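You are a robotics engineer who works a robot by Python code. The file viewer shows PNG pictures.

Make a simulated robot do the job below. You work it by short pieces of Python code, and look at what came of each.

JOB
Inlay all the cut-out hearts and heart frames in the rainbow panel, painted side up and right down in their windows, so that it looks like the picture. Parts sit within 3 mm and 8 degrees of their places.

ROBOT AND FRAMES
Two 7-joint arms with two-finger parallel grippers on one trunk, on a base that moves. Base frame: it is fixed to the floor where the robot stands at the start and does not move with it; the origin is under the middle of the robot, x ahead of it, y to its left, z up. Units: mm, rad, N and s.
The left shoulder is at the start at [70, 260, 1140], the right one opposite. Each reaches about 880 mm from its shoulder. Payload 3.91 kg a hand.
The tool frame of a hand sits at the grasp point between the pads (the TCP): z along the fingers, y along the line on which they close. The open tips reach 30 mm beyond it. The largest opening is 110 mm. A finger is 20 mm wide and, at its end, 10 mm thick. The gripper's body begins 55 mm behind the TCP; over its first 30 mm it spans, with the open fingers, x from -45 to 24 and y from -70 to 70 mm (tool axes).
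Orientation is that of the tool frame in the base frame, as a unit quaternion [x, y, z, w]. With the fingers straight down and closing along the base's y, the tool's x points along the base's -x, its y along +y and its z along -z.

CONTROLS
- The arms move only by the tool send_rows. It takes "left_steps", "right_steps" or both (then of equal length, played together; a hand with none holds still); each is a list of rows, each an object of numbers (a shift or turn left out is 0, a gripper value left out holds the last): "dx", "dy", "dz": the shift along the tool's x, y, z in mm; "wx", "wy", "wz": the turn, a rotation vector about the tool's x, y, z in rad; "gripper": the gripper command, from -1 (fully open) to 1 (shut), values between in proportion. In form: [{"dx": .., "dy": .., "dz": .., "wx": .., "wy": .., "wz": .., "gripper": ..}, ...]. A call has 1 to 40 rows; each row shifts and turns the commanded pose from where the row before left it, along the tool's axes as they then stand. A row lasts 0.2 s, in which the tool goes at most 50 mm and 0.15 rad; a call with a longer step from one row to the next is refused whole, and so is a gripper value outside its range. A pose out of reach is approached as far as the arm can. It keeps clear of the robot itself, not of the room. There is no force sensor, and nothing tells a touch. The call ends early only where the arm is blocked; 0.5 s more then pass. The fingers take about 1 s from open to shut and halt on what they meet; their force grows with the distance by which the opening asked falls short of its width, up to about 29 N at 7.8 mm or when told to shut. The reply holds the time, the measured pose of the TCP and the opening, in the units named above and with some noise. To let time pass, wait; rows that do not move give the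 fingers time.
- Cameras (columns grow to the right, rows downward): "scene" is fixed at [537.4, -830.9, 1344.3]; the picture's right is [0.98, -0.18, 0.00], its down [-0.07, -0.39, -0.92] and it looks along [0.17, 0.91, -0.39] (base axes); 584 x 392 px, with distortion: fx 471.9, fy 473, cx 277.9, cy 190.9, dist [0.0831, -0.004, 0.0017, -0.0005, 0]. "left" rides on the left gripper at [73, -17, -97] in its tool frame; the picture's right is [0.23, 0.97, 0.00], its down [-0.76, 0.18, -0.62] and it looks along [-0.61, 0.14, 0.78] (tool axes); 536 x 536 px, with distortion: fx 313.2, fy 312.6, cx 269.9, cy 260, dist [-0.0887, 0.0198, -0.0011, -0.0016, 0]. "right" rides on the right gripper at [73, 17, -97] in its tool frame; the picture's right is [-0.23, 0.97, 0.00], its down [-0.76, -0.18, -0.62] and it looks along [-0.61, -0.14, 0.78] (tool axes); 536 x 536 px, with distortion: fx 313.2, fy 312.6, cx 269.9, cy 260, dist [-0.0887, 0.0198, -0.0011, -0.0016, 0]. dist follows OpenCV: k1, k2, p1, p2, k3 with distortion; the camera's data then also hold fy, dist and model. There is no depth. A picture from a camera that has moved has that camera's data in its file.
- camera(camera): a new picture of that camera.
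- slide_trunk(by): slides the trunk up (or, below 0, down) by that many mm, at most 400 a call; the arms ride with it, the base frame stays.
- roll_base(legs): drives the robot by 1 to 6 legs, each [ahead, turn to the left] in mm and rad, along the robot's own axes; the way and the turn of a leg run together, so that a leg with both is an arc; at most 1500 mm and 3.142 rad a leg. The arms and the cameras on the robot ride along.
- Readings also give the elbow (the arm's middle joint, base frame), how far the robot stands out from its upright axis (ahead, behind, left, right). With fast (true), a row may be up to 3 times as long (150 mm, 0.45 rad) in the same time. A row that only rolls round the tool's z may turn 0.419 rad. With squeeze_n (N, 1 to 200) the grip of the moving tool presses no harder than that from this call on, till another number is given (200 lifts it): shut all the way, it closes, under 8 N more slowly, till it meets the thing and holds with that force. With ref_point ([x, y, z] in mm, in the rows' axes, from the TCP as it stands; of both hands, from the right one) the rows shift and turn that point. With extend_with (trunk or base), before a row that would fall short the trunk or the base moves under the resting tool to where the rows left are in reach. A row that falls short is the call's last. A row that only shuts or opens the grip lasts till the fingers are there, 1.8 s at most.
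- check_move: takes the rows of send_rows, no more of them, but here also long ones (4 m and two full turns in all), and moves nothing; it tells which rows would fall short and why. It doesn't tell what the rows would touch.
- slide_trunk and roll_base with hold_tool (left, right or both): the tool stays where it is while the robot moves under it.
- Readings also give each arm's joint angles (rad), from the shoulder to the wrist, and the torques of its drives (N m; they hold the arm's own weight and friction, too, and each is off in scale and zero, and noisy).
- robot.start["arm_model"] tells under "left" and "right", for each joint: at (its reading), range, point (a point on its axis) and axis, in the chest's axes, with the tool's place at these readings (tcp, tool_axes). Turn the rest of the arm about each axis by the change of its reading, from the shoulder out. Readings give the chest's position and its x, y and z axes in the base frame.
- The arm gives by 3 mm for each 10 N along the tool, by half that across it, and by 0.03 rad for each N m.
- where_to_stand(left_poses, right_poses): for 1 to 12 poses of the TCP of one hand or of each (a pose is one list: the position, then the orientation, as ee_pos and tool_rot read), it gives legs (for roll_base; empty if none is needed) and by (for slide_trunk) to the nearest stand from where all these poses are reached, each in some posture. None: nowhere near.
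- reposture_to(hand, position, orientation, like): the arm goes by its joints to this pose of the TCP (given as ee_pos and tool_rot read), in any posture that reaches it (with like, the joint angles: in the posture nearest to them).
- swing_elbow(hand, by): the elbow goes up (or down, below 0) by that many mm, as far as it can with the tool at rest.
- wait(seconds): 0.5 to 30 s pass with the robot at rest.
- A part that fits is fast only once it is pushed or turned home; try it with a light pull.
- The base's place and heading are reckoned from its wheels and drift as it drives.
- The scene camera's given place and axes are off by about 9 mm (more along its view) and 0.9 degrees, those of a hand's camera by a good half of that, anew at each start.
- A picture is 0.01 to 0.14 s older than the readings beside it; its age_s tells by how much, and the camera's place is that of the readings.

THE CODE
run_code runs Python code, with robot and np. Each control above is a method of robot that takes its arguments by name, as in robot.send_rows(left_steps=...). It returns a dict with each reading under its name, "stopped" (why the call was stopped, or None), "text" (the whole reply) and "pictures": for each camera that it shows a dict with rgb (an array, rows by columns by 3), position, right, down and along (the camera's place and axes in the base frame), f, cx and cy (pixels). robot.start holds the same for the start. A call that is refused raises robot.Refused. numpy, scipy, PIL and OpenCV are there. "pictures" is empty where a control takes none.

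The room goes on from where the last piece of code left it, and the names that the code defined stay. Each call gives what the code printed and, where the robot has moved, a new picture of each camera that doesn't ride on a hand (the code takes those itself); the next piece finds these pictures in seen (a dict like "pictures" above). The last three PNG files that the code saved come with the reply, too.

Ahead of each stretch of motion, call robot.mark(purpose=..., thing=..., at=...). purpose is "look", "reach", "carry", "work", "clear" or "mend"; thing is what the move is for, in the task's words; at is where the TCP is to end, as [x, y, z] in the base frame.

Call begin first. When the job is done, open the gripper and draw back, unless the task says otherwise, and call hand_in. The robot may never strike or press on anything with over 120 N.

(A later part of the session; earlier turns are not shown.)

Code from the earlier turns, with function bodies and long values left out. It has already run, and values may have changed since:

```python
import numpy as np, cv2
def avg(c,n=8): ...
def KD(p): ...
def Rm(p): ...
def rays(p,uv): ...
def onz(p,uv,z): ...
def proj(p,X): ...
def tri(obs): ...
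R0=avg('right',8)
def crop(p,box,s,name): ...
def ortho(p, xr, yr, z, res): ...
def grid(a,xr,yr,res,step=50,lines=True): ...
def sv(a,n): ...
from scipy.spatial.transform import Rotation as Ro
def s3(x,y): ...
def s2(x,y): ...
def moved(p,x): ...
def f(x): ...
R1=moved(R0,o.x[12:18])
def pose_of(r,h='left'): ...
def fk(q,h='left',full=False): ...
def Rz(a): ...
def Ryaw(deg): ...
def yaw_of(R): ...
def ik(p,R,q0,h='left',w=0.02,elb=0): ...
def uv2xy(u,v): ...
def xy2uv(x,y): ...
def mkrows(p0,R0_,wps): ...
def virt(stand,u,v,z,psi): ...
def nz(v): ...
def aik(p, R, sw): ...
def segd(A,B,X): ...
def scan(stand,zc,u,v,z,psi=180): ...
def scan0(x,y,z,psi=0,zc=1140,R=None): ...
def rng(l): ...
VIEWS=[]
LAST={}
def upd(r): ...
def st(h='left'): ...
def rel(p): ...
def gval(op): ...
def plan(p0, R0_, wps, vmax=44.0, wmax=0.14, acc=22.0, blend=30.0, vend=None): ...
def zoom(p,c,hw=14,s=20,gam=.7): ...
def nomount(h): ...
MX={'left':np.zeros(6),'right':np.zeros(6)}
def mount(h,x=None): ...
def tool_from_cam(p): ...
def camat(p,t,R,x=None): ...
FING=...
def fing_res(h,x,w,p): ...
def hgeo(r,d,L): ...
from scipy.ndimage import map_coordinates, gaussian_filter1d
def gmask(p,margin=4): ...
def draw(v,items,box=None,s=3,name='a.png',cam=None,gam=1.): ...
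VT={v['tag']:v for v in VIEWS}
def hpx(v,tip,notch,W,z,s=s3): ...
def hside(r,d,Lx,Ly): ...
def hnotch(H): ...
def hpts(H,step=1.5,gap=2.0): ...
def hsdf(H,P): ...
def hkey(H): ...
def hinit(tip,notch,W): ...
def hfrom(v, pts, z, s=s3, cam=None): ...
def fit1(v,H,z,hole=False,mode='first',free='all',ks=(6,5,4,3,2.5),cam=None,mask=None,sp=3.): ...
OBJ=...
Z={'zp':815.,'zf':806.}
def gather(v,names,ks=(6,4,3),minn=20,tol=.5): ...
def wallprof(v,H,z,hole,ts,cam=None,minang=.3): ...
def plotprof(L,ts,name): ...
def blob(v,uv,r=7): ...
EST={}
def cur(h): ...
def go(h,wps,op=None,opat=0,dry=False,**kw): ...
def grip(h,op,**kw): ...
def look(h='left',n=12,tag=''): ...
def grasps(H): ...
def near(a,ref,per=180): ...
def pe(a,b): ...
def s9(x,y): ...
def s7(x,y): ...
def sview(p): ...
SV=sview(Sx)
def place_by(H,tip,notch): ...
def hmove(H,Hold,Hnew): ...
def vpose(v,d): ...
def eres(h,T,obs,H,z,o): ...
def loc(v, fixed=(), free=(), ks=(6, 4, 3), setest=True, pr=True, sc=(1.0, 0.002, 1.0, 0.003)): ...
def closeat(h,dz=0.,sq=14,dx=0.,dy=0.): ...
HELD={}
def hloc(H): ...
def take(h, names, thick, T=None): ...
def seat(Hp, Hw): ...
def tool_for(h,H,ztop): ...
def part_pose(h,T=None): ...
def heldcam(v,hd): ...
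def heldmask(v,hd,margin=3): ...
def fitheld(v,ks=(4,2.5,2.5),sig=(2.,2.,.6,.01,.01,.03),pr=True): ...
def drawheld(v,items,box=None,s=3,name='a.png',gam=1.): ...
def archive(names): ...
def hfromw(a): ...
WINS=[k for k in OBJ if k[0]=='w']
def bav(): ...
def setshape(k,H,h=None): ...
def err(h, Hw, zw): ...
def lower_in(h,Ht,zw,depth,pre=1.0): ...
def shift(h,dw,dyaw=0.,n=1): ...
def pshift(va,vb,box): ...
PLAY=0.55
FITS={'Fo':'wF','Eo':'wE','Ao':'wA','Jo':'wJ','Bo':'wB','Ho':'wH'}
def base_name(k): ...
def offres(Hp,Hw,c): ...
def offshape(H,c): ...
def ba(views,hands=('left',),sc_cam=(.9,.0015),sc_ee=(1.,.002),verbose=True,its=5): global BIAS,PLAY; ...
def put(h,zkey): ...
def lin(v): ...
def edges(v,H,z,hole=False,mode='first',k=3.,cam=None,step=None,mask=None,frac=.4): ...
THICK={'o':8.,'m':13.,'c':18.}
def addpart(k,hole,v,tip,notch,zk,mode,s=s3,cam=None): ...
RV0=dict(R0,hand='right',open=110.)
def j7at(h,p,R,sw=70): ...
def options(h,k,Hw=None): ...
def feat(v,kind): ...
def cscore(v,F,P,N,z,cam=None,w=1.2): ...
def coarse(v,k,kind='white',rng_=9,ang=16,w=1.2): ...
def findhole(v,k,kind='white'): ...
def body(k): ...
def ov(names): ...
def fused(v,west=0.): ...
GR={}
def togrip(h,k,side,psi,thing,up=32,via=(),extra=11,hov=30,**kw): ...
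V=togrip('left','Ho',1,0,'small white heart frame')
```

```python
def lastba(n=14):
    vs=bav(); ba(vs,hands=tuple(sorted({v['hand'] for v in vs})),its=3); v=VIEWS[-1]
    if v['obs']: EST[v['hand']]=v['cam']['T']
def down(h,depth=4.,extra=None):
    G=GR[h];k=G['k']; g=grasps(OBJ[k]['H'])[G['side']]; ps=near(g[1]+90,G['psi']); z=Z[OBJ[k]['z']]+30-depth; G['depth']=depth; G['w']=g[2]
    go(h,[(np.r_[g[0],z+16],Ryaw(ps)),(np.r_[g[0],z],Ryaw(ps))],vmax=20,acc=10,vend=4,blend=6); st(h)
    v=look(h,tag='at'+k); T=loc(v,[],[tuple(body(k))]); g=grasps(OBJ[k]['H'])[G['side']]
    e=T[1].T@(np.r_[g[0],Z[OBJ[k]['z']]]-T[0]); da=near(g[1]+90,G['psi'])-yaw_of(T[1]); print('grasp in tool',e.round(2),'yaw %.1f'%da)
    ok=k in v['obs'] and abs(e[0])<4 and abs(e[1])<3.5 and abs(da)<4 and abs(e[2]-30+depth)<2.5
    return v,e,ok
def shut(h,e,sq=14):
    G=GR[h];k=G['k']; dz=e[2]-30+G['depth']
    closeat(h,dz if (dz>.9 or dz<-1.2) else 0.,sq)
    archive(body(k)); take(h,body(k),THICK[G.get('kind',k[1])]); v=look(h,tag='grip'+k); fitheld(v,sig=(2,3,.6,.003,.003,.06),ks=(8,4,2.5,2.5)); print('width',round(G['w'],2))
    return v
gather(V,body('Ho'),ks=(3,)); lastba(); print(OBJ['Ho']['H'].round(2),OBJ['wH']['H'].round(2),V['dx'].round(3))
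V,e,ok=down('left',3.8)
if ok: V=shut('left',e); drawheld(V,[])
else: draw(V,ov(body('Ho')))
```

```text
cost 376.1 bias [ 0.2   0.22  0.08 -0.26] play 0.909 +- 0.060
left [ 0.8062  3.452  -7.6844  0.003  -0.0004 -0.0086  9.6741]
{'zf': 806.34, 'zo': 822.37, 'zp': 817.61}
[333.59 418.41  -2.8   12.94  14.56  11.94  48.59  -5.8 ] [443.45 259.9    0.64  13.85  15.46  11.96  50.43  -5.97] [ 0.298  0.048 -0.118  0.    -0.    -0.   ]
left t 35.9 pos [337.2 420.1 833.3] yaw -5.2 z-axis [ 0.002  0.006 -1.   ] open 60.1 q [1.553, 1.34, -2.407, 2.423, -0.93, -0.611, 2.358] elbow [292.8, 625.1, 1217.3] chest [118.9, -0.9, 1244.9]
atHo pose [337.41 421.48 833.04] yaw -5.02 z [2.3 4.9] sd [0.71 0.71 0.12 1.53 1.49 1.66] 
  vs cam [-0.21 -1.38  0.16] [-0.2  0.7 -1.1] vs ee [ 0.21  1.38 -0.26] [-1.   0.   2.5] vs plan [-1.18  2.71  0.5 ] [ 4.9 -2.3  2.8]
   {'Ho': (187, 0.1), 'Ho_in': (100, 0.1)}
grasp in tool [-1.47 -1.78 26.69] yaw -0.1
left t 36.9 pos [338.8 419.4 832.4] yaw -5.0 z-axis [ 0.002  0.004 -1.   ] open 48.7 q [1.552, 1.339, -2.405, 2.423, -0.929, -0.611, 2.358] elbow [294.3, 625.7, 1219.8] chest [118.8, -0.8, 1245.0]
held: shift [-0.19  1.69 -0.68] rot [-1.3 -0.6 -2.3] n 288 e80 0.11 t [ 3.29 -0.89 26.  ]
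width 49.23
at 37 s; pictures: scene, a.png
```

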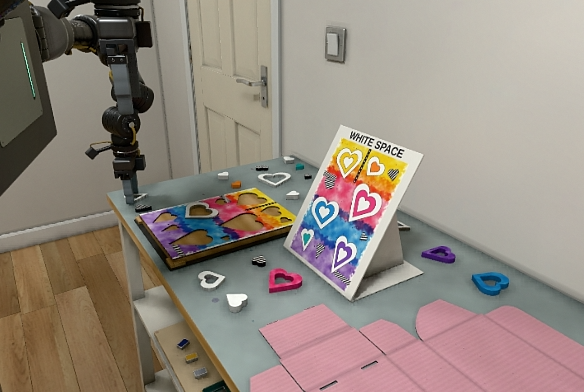

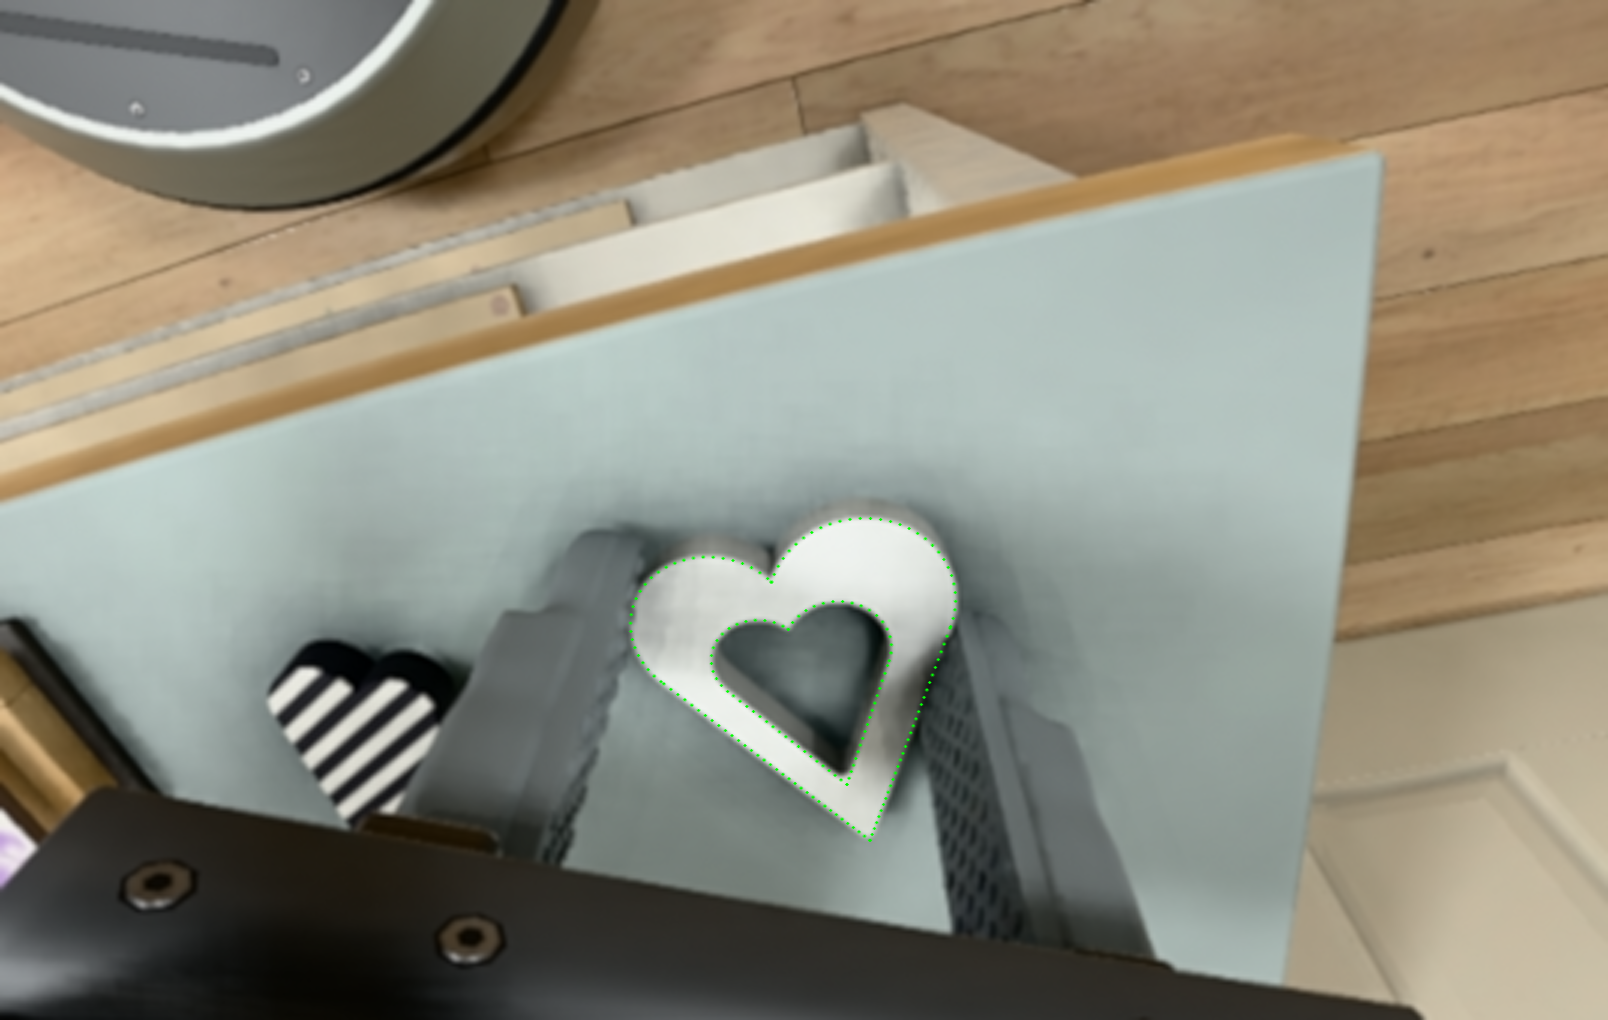

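```python
PLACED=['Fo']
def marks():
    filled={FITS[k] for k in PLACED}
    return [k for k in WINS if k not in filled]+[n for k in PLACED for n in body(k) if n not in filled]
def turnwps(pa,Ra,pb,Rb,dpsi):
    # from (pa,Ra) to (pb,Rb), turning by about dpsi degrees
    d=near(yaw_of(Rb)-yaw_of(Ra),dpsi,360); n=int(abs(d)//100)+1; out=[]
    res=Ro.from_matrix(Rb@(Rz(np.radians(d))@Ra).T).as_rotvec()
    for i in range(1,n+1): out.append((pa+(pb-pa)*i/n,Ro.from_rotvec(res*i/n).as_matrix()@Rz(np.radians(d)*i/n)@Ra))
    return out
def seatinfo(h):
    k=GR[h]['k']; w=FITS[k]; return k,w,OBJ[w]['H'],Z[OBJ[w]['z']]
def observe(h,tag,ks=(5,3),sig=(1.,1.,.4,.004,.004,.02)):
    k,w,Hw,zw=seatinfo(h); v=look(h,tag=tag+k); fitheld(v,sig=sig); loc(v,marks(),ks=ks); k,w,Hw,zw=seatinfo(h); return v,err(h,Hw,zw)
def carry(h,dpsi,hov=20,lift=40,via=(),zmid=None,dry=False,**kw):
    k,w,Hw,zw=seatinfo(h); hd=HELD[h]; Ht=seat(hd['H'][k],Hw)[0]; tp,Rt=tool_for(h,Ht,zw+hd['thick']+hov); p0,R0_=cur(h)
    robot.mark(purpose='carry',thing=GR[h]['thing'],at=[float(tp[0]),float(tp[1]),float(tp[2]-hov-3)])
    wps=([(p0+[0,0,lift],R0_)] if lift else [])+list(via); pa,Ra=wps[-1] if wps else (p0,R0_)
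    wps+=turnwps(pa,Ra,tp+[0,0,16],Rt,dpsi)+[(tp,Rt)]
    if dry: return go(h,wps,dry=True)
    go(h,wps,**{**dict(blend=18,vend=8),**kw}); st(h)
    return observe(h,'over',ks=(7,5,3))
def low(h,hh=3.):
    k,w,Hw,zw=seatinfo(h); hd=HELD[h]; Ht=seat(hd['H'][k],Hw)[0]; tp,Rt=tool_for(h,Ht,zw+hd['thick']+hh)
    go(h,[(tp,Rt)],vmax=15,acc=8,vend=3); st(h); return observe(h,'low')
V,Ht=carry('left',-165,lift=30); drawheld(V,ov(marks()))
```

```text
Traceback (most recent call last):
  File "code45", line 27, in <module>
    V,Ht=carry('left',-165,lift=30); drawheld(V,ov(marks()))
         ~~~~~^^^^^^^^^^^^^^^^^^^^^
  File "code45", line 22, in carry
    go(h,wps,**{**dict(blend=18,vend=8),**kw}); st(h)
    ~~^^^^^^^^^^^^^^^^^^^^^^^^^^^^^^^^^^^^^^^^
  File "code24", line 10, in go
    if 'every row' not in t and 'extend_with' not in send: raise Exception(t)
                                                           ^^^^^^^^^^^^^^^^^^
Exception: left hand would fall short: row 5 (row 5: joint 3, 4 at its end (1 is at the shoulder); short by 6.0 mm and 0.07 rad; another posture of the arm reaches the last pose; with extend_with the robot looks for a place from which the rows are in reach)
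at 37 s; pictures: scene
```

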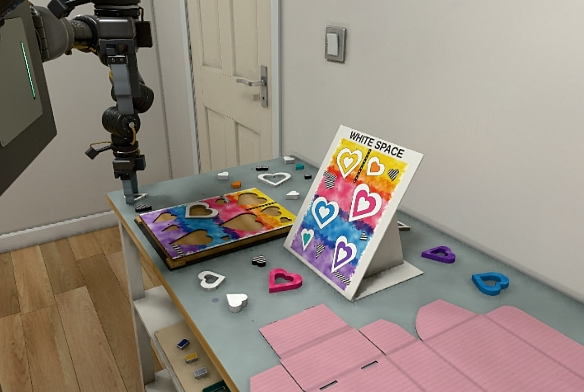

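```python
p0,R0_=cur('left'); via=[(np.array([415,395,880.]),Ryaw(-55))]
if carry('left',-112,lift=22,via=via,hov=17,dry=True):
    V,Ht=carry('left',-112,lift=22,via=via,hov=17); drawheld(V,ov(marks()))
```

```text
23 every row is in reach
left t 42.4 pos [439.6 255.4 868.7] yaw -168.2 z-axis [-0.001 -0.01  -1.   ] open 48.6 q [1.524, 0.646, -2.087, 2.417, -1.208, -0.426, 0.332] elbow [505.2, 470.4, 1213.3] chest [119.2, -0.7, 1245.4]
held: shift [-0.02  0.02 -0.03] rot [-2.  -1.4 -0.2] n 272 e80 0.15 t [ 3.27 -0.86 25.97]
overHo pose [440.52 254.73 868.09] yaw -168.02 z [ 2.7 -6. ] sd [0.06 0.05 0.13 0.84 1.11 0.34] 
  vs cam [ 0.55  0.53 -0.08] [ 1.1 -3.4  1.5] vs ee [ 0.92 -0.67 -0.61] [ 4.2 -3.7  2.7] vs plan [ 0.11 -3.72 -0.53] [-2.  -3.1  0.7]
   {'wI': (77, 0.22), 'wH': (50, 0.49), 'wJ': (122, 0.47), 'Fo': (153, 0.14), 'Fo_in': (113, 0.16)}
err xy [ 0.19 -3.83] yaw 0.05 h 16.51 (16.39..16.63) gap min -2.92 (play 0.91, misfit 0.02)
at 42 s; pictures: scene, a.png
```

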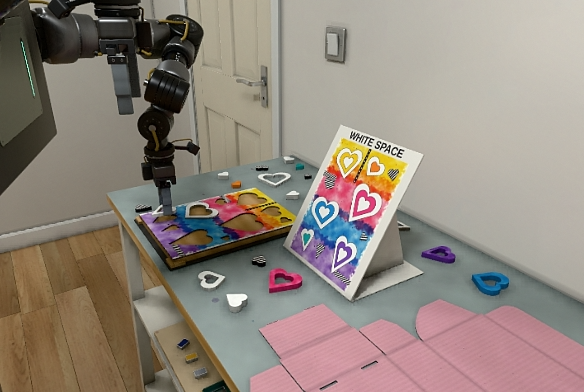

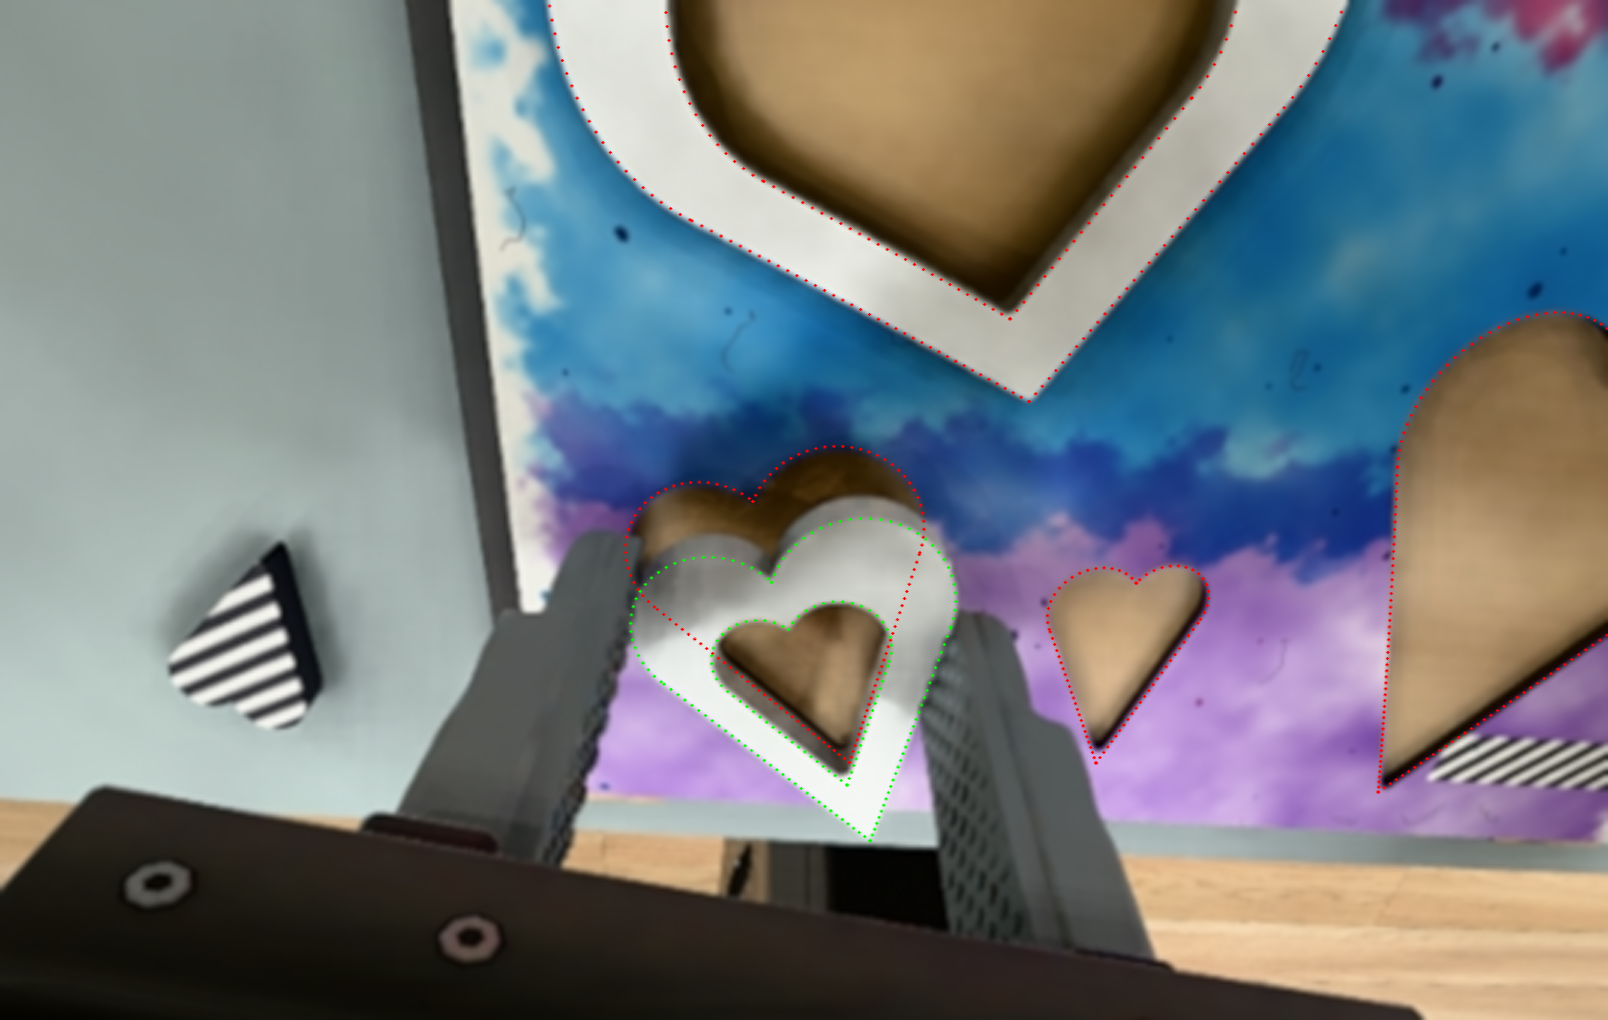

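```python
def refine(h):
    lastba(); k,w,Hw,zw=seatinfo(h); hd=HELD[h]
    for n in hd['names']: hd['H'][n][3:]=OBJ[n]['H'][3:]
    if len(hd['names'])>1:
        a=[n for n in OBJ if n.startswith(k+'@')][-1]; hd['H'][k+'_in'][:3]=hmove(OBJ[a.replace('@','_in@')]['H'],OBJ[a]['H'],hloc(OBJ[a]['H']))[:3]
    v=VIEWS[-1]; fitheld(v,sig=(1,1,.6,.002,.002,.02)); print(w,OBJ[w]['H'].round(2),{n:float(np.sqrt(np.mean(eres(h,v['cam']['T'],v['obs'][n],OBJ[n]['H'],Z[OBJ[n]['z']],OBJ[n])**2)).round(2)) for n in v['obs']}); return err(h,OBJ[w]['H'],Z[OBJ[w]['z']])
Ht=refine('left')
V,Ht=low('left'); drawheld(V,ov(marks()))
```

```text
cost 429.7 bias [ 0.15  0.22  0.12 -0.26] play 0.870 +- 0.055
left [ 0.8635  3.4308 -7.712   0.0028 -0.0006 -0.0085  9.6797]
{'zf': 806.36, 'zo': 822.31, 'zp': 817.73}
held: shift [-0.05  0.02  0.03] rot [-0.2 -0.  -0.7] n 271 e80 0.16 t [ 3.22 -0.84 26.  ]
wH [443.36 259.91   0.64  13.87  15.47  11.93  50.4   -5.91] {'wI': 0.13, 'wH': 0.33, 'wJ': 0.16, 'Fo': 0.08, 'Fo_in': 0.07}
err xy [ 0.23 -3.72] yaw -0.03 h 16.53 (16.38..16.79) gap min -2.81 (play 0.88, misfit 0.03)
left t 43.6 pos [438.2 259.6 856.2] yaw -168.3 z-axis [ 0.  0. -1.] open 48.6 q [1.506, 0.651, -2.115, 2.393, -1.187, -0.454, 0.298] elbow [504.5, 468.2, 1206.9] chest [120.1, -0.2, 1242.5]
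held: shift [ 0.04 -0.01 -0.04] rot [-1.1  0.4  0.2] n 287 e80 0.13 t [ 3.26 -0.85 25.96]
lowHo pose [440.08 260.44 854.83] yaw -168.10 z [1.3 1.3] sd [0.04 0.04 0.12 0.7  0.99 0.3 ] 
  vs cam [ 1.3  -0.15 -0.17] [ 0.5 -0.2  2.2] vs ee [ 1.88  0.84 -1.37] [ 1.3 -1.3  3.3] vs plan [-0.29  1.98  0.1 ] [ 2.7 -0.7 -0.4]
   {'wI': (101, 0.15), 'wJ': (105, 0.15), 'Fo': (172, 0.07), 'Fo_in': (126, 0.07)}
err xy [-0.22  2.08] yaw -0.04 h 3.15 (3.05..3.18) gap min -1.20 (play 0.88, misfit 0.03)
at 44 s; pictures: scene, a.png
```

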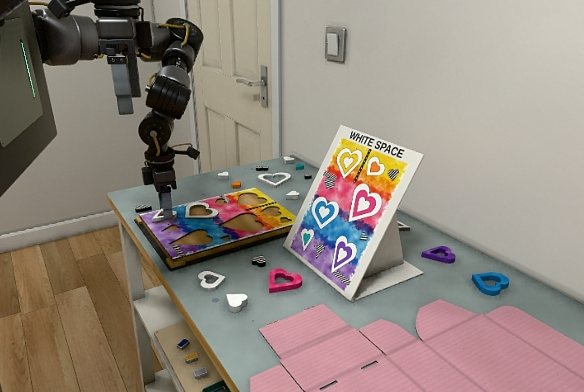

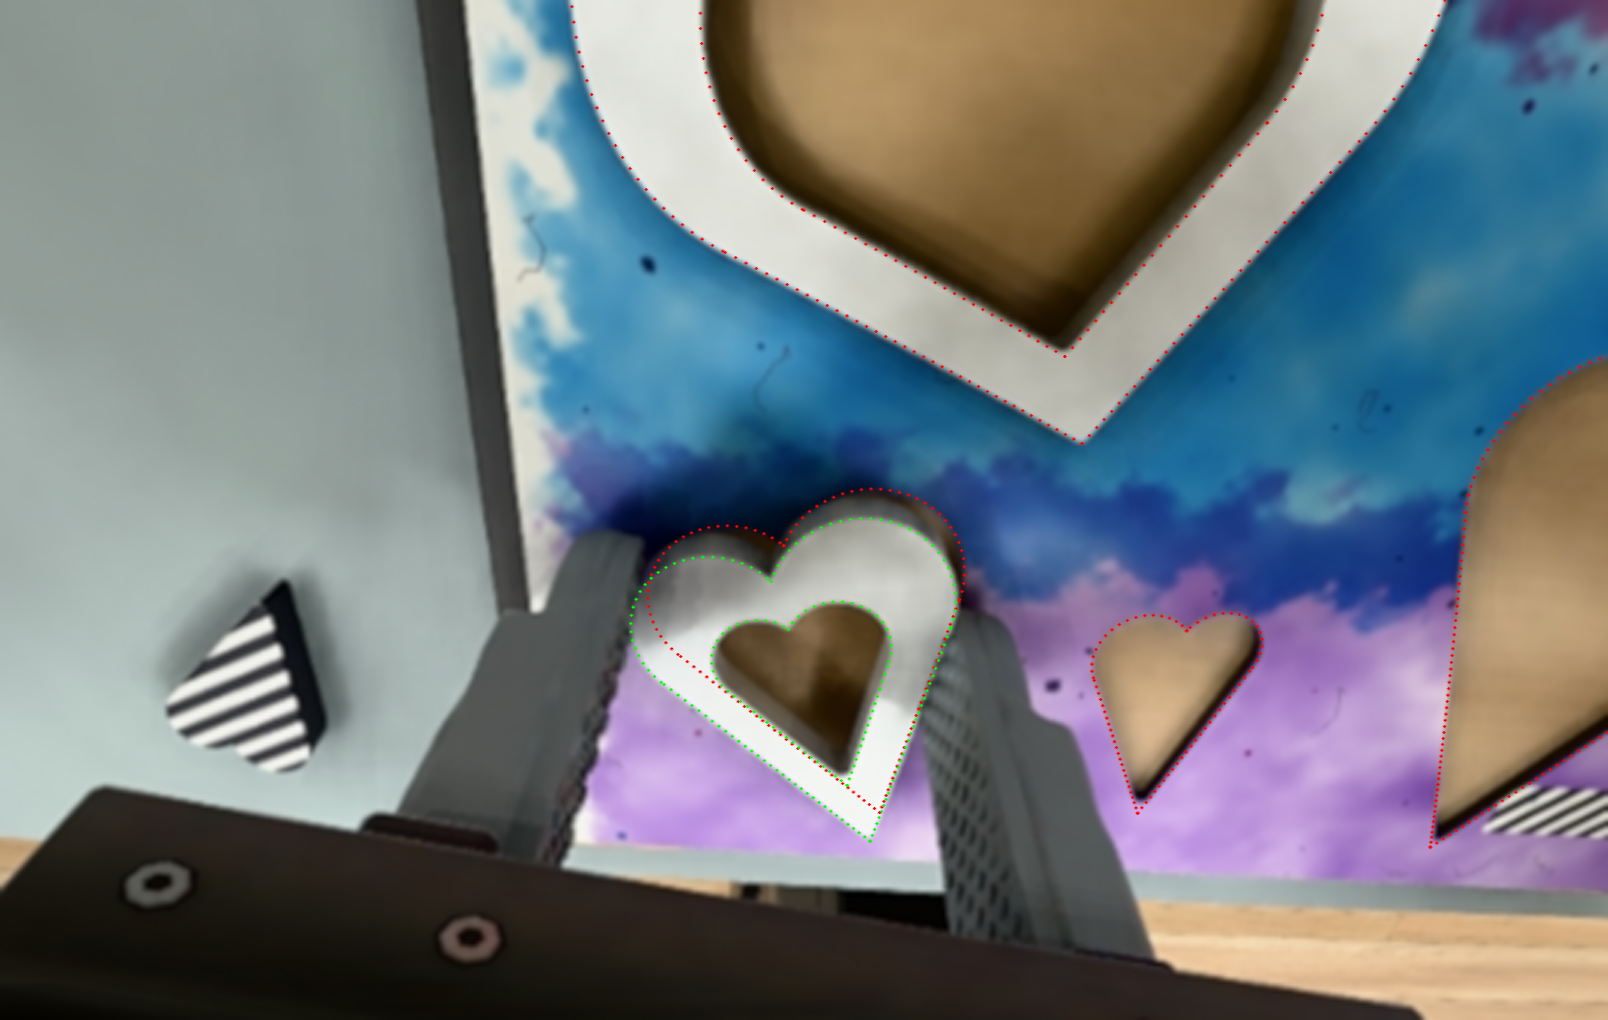

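```python
v=VT['hovHo']; cs=[s3(606,531),s3(988,617),s3(950,712),s3(560,521)]
q=camat(v,np.zeros(3),np.eye(3)); o=v['open']/2
print(proj(q,[[9.68,-o,30],[9.68,o,30],[-9.68,o,30]]).round(1))
sv(np.hstack([zoom(v,c,10) for c in cs]),'a.png')
e=np.zeros(6)
for v in VIEWS[6:]:
    if v.get('est') is None or 'dx' not in v: continue
    d=np.r_[v['cam']['T'][0]-v['est'][0],Ro.from_matrix(v['cam']['T'][1]@v['est'][1].T).as_rotvec()*1e3]; e=e+d
    print(f"{v['tag']:8s}",d.round(1),'cum',e.round(1),'tilt',(v['cam']['T'][1][:2,2]*1e3).round(1),np.round(v['q'],3))
```

```text
[[202.7 176.7]
 [327.2 204.3]
 [314.5 236.4]]
hovF2    [ 2.8  0.8 -1.   5.2  6.3  4.6] cum [ 2.8  0.8 -1.   5.2  6.3  4.6] tilt [-6.3  5.2] [ 1.524  1.152 -2.089  2.271 -1.143 -0.363  0.243]
atF2     [-2.7  0.1  0.6  4.5 -2.3 -3.2] cum [ 0.2  0.9 -0.4  9.7  4.   1.4] tilt [2.3 4.5] [ 1.419  1.136 -2.098  2.211 -1.047 -0.438  0.166]
gripF    [-0.8 -0.1 -0.4 -0.7  0.8 -1.1] cum [-0.6  0.8 -0.8  9.   4.8  0.3] tilt [1.3 2.8] [ 1.414  1.138 -2.096  2.208 -1.044 -0.438  0.159]
overF    [ 0.  -0.5 -0.6  2.1  0.1 -1.4] cum [-0.6  0.3 -1.4 11.1  4.9 -1.1] tilt [-3.1  1.6] [ 1.534  0.721 -1.981  2.166 -1.222 -0.258  2.77 ]
lowF     [ 0.   0.4  0.1  0.1 -0.3  4. ] cum [-0.6  0.7 -1.3 11.2  4.6  2.9] tilt [-3.   0.9] [ 1.489  0.717 -1.988  2.133 -1.197 -0.295  2.744]
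inF      [-0.5 -0.3  1.3 -4.8 -1.8 -5.5] cum [-1.   0.3 -0.   6.5  2.8 -2.6] tilt [-2.4 -3.9] [ 1.475  0.719 -1.988  2.122 -1.187 -0.302  2.719]
inF2     [-0.1 -0.  -0.4  3.7 -0.8 -3.1] cum [-1.1  0.3 -0.5 10.1  2.  -5.7] tilt [-1.6 -0.2] [ 1.477  0.719 -1.99   2.121 -1.189 -0.305  2.719]
inF3     [ 0.1  0.2  1.4  0.7 -1.4  1. ] cum [-1.   0.5  0.9 10.8  0.6 -4.7] tilt [-0.2  0.4] [ 1.475  0.719 -1.99   2.122 -1.189 -0.307  2.724]
relF     [0.1 0.8 0.3 0.8 4.2 2.6] cum [-0.9  1.3  1.2 11.6  4.8 -2. ] tilt [-4.4  1.2] [ 1.475  0.719 -1.988  2.119 -1.19  -0.3    2.723]
hovHo    [ 0.9 -0.3 -2.8 -4.7 -1.5  2.6] cum [-0.   1.  -1.6  6.9  3.3  0.6] tilt [ 1.5 -4.7] [ 1.761  1.323 -2.534  2.505 -0.997 -0.565  2.559]
atHo     [-1.3  2.3  0.5  5.1 -2.6  2.5] cum [-1.3  3.3 -1.2 12.   0.7  3.1] tilt [2.6 5.1] [ 1.553  1.34  -2.407  2.423 -0.93  -0.611  2.358]
overHo   [ 0.2 -3.5 -0.4 -4.5 -0.2 -0.8] cum [-1.1 -0.1 -1.5  7.6  0.5  2.3] tilt [-0.2 -8.4] [ 1.524  0.646 -2.087  2.417 -1.208 -0.426  0.332]
lowHo    [-0.3  2.   0.1  2.7 -0.7 -0.4] cum [-1.3  1.8 -1.4 10.3 -0.2  1.9] tilt [1.3 1.3] [ 1.506  0.651 -2.115  2.393 -1.187 -0.454  0.298]
at 44 s; pictures: a.png
```

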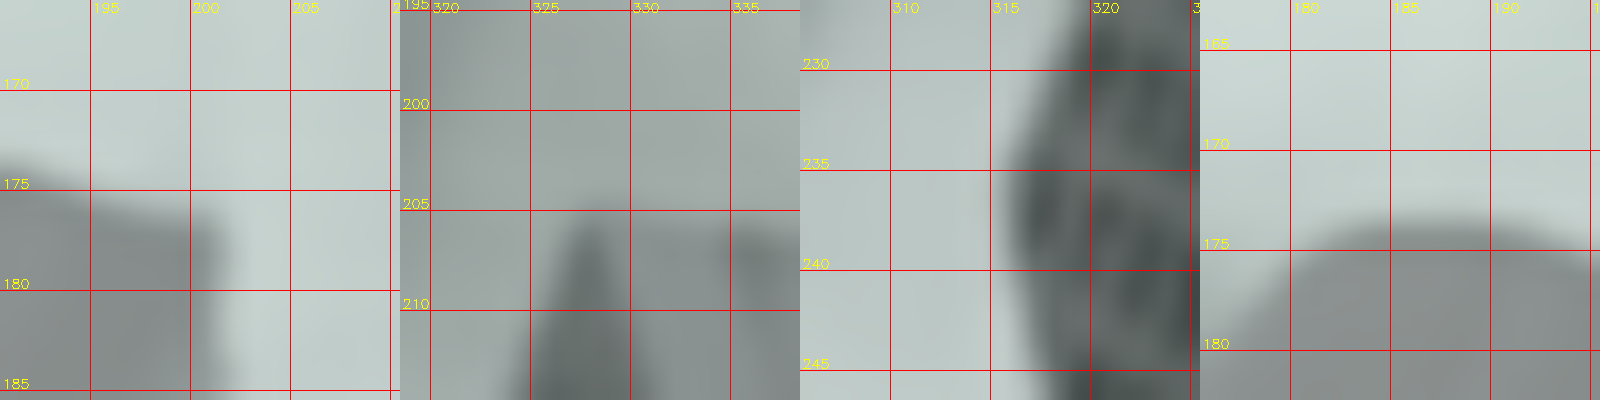

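```python
FING['left'].append((60.1,[(202.0,176.3),None,(327.5,204.8),(315.3,236.0)]))
FD={'left':1.6,'right':1.6}
def fing_res(h,x,w,p):
    q=camat(p,np.zeros(3),np.eye(3),x);r=[]
    for op,uv in FING[h]:
        o=(op+FD[h])/2; X=[[w,-o,30],[-w,-o,30],[w,o,30],[-w,o,30]]; U=proj(q,X)
        r+=[U[i]-uv[i] for i in range(4) if uv[i] is not None]
    return np.concatenate(r)
for fd in(1.2,1.6,2.0):
    FD['left']=fd; ba(bav(),its=3,verbose=True); print(fd,'tips over panel at relF',VT['relF']['cam']['T'][0][2]-30-Z['zp'],np.std(fing_res('left',MX['left'],9.8,V)))
```

```text
cost 433.2 bias [ 0.13  0.23  0.11 -0.24] play 0.861 +- 0.055
left [ 1.5881  3.3572 -9.0277  0.0029 -0.0009 -0.0079  9.728 ]
{'zf': 807.53, 'zo': 823.5, 'zp': 818.97}
1.2 tips over panel at relF 0.998502304598901 0.2687338142313759
cost 430.6 bias [ 0.13  0.23  0.12 -0.24] play 0.859 +- 0.055
left [ 1.8416  3.3182 -9.4872  0.0029 -0.001  -0.0079  9.7561]
{'zf': 807.91, 'zo': 823.89, 'zp': 819.36}
1.6 tips over panel at relF 0.5741330118323731 0.26133695658449246
cost 432.4 bias [ 0.13  0.23  0.12 -0.24] play 0.857 +- 0.055
left [ 2.0942  3.2792 -9.946   0.0029 -0.0011 -0.0079  9.7842]
{'zf': 808.29, 'zo': 824.28, 'zp': 819.76}
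2.0 tips over panel at relF 0.14977534736124198 0.2812607439849652
at 44 s; pictures: none, as the robot has not moved
```

```python
def gmask(p,margin=4):
    q=camat(p,np.zeros(3),np.eye(3)); m=np.zeros((536,536),np.uint8); o=(p['open']+FD[p['hand']])/2
    for s in(-1,1):
        for (z0,z1,t) in((8,30.3,10),(-45,9,16.5)):
            X=[[x,s*y,z] for x in(-10.3,10.3) for y in(o-.3,o+t) for z in(z0,z1)]
            cv2.fillConvexPoly(m,cv2.convexHull(proj(q,X).round().astype(np.int32)),1)
        X=[[x,s*y,z] for x in(-14,14) for y in(o+2,o+19) for z in(-55,-33)]
        cv2.fillConvexPoly(m,cv2.convexHull(proj(q,X).round().astype(np.int32)),1)
    poly=[(0,285),(30,261),(250,297),(472,332),(536,400),(536,536),(0,536)] if p['hand']=='left' else [(0,430),(40,355),(280,326),(536,283),(536,536),(0,536)]
    cv2.fillPoly(m,[np.array(poly,np.int32)],1)
    m[:1]=1;m[:,:1]=1;m[:,-1:]=1
    return cv2.dilate(m,np.ones((2*margin+1,2*margin+1),np.uint8))
HELD['left']['t']=HELD['left']['t']+[1.23,-.15,-2.23]
Ht=refine('left')
def slowto(h,tp,Rt,n=4,hold=1):
    p0,R0_=cur(h); w=Ro.from_matrix(Rt@R0_.T).as_rotvec(); s=np.sin(np.linspace(0,np.pi/2,n+1)[1:])
    rows=mkrows(p0,R0_,[(p0+(tp-p0)*x,Ro.from_rotvec(w*x).as_matrix()@R0_) for x in s])+[{}]*hold
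    upd(robot.send_rows(**{h+'_steps':rows})); EST[h]=(tp,Rt)
def centre(h,hh=1.5,gain=.9):
    k,w,Hw,zw=seatinfo(h); hd=HELD[h]; Ht=seat(hd['H'][k],Hw)[0]; tp,Rt=tool_for(h,Ht,zw+hd['thick']+hh); p0=cur(h)[0]; tp[:2]=p0[:2]+gain*(tp-p0)[:2]
    slowto(h,tp,Rt); return observe(h,'cen')
V,Ht=centre('left')
```

```text
cost 432.4 bias [ 0.13  0.23  0.12 -0.24] play 0.857 +- 0.055
left [ 2.0943  3.2792 -9.9461  0.0029 -0.0011 -0.0079  9.7842]
{'zf': 808.29, 'zo': 824.28, 'zp': 819.76}
held: shift [-0.21 -0.02  0.19] rot [-0.2  0.2  0.4] n 291 e80 0.13 t [ 4.27 -1.03 23.92]
wH [442.8  260.18   0.64  13.89  15.49  11.95  50.49  -5.9 ] {'wI': 0.14, 'wJ': 0.15, 'Fo': 0.06, 'Fo_in': 0.06}
err xy [-0.21  2.1 ] yaw -0.06 h 3.15 (3.06..3.18) gap min -1.24 (play 0.86, misfit 0.03)
held: shift [ 0. -0. -0.] rot [-0.5  0.4  0. ] n 291 e80 0.13 t [ 4.27 -1.03 23.92]
cenHo pose [439.24 257.55 853.43] yaw -168.14 z [0.9 0.4] sd [0.04 0.05 0.12 0.69 1.   0.35] 
  vs cam [ 0.19 -0.76 -0.39] [ 0.8 -1.1  1.9] vs ee [-1.26  0.45 -0.07] [ 0.4 -0.9  2.7] vs plan [ 0.43 -0.95  0.25] [ 0.6 -1.2 -1. ]
   {'wI': (73, 0.13), 'wJ': (109, 0.15), 'Fo': (172, 0.06), 'Fo_in': (126, 0.06)}
err xy [ 0.45 -0.73] yaw -0.06 h 1.76 (1.69..1.79) gap min 0.01 (play 0.86, misfit 0.03)
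at 45 s; pictures: scene
```

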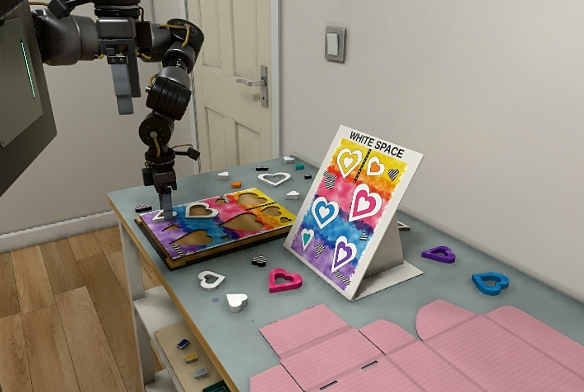

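```python
def insert(h,depth,gain=.5,dw=None):
    k,w,Hw,zw=seatinfo(h); hd=HELD[h]; Ht=seat(hd['H'][k],Hw)[0]; tp,Rt=tool_for(h,Ht,zw+hd['thick']-depth); p0,R0_=cur(h)
    t,R=part_pose(h); b=t-R[:,2]*hd['thick']; hh=b[2]-zw; d=(Ht[:2]-b[:2])*gain if dw is None else np.array(dw)
    dy=(Ht[2]-np.arctan2(R[1,0],R[0,0])+np.pi)%(2*np.pi)-np.pi; R1=Rz(dy*.7)@R0_ if abs(dy)>.004 else R0_
    tot=hh+depth; n=max(2,int(np.ceil(tot/2.))); z1=max(0,hh-.9)
    wps=[(p0+np.r_[d,-z1],R1)]+[(p0+np.r_[d,-z1-(tot-z1)*(i+1)/n],R1) for i in range(n)]
    upd(robot.send_rows(**{h+'_steps':mkrows(p0,R0_,wps)})); EST[h]=wps[-1]; return observe(h,'in',sig=(1,1,.8,.02,.02,.02))
V,Ht=insert('left',1.5,.4)
```

```text
held: shift [-0.02  0.07  0.04] rot [-3.1 -8.  -0.9] n 293 e80 0.14 t [ 4.25 -0.96 23.95]
inHo pose [439.4  257.93 849.7 ] yaw -168.11 z [1.4 0.1] sd [0.04 0.05 0.11 0.67 0.98 0.35] 
  vs cam [ 0.29 -0.77  0.06] [ 0.5 -0.2  1. ] vs ee [-1.3   0.93 -1.1 ] [ 0.1 -1.4  3.2] vs plan [ 0.34  0.09 -0.47] [-0.3 -0.5  0.5]
   {'wI': (70, 0.13), 'wJ': (107, 0.16), 'Fo': (178, 0.07), 'Fo_in': (130, 0.07)}
err xy [ 0.57 -0.47] yaw 0.02 h -2.00 (-2.10..-1.67) gap min 0.14 (play 0.86, misfit 0.03)
at 46 s; pictures: scene
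```

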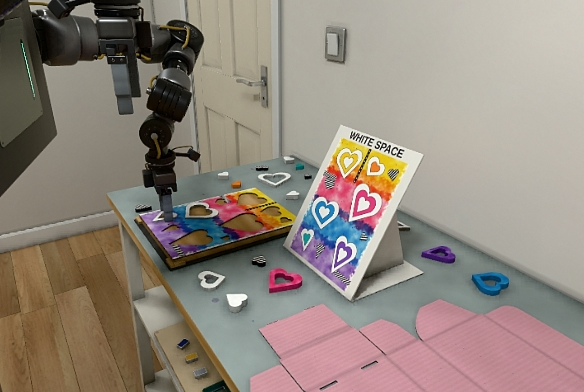

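```python
def release(h,zkey,extra=7):
    k,w,Hw,zw=seatinfo(h); p=cur(h)[0]; robot.mark(purpose='clear',thing=GR[h]['thing'],at=[float(p[0]),float(p[1]),float(p[2]+30)])
    upd(robot.send_rows(**{h+'_steps':[{'gripper':gval(LAST[h+'_opening']+extra)}]},squeeze_n=200)); st(h)
    hd=HELD[h]; t,R=part_pose(h); hd['t']=hd['t']+EST[h][1].T@[0,0,Z[zkey]-t[2]]
    v,Ht=observe(h,'rel',sig=(2,2,2,.03,.03,.03)); print('top over expected %.2f'%(part_pose(h)[0][2]-Z[zkey]))
    return v
def done(h,zkey):
    v=VIEWS[-1]; k=GR[h]['k']; put(h,zkey); PLACED.append(k); v['obs'].pop(FITS[k],None); m=v['mask']; v['mask']=gmask(v); gather(v,body(k),ks=(3,)); v['mask']=m
V=release('left','zo'); _=draw(V,[],box=(160,130,380,310),s=6)
```

```text
left t 46.1 pos [440.8 256.8 850.8] yaw -168.3 z-axis [ 0.  0. -1.] open 55.7 q [1.491, 0.644, -2.114, 2.375, -1.182, -0.461, 0.288] elbow [501.0, 469.7, 1200.8] chest [119.8, -0.4, 1242.7]
held: shift [-0.13 -0.35 -0.16] rot [-0.3  6.  -0.3] n 347 e80 0.14 t [ 4.12 -1.31 25.27]
relHo pose [439.49 257.7  849.73] yaw -168.14 z [1.5 0.8] sd [0.04 0.05 0.11 0.67 1.   0.36] 
  vs cam [ 0.31 -0.81  0.18] [ 1.3 -0.6  0.7] vs ee [-1.31  0.9  -1.07] [ 0.8 -1.5  2.8] vs plan [ 0.09 -0.23  0.03] [ 0.8 -0.2 -0.4]
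   {'wI': (65, 0.13), 'wJ': (107, 0.15), 'Fo': (177, 0.07), 'Fo_in': (130, 0.06)}
err xy [ 0.51 -0.35] yaw 0.01 h -3.28 (-3.36..-3.20) gap min 0.25 (play 0.86, misfit 0.03)
top over expected 0.20
at 46 s; pictures: scene, a.png
```

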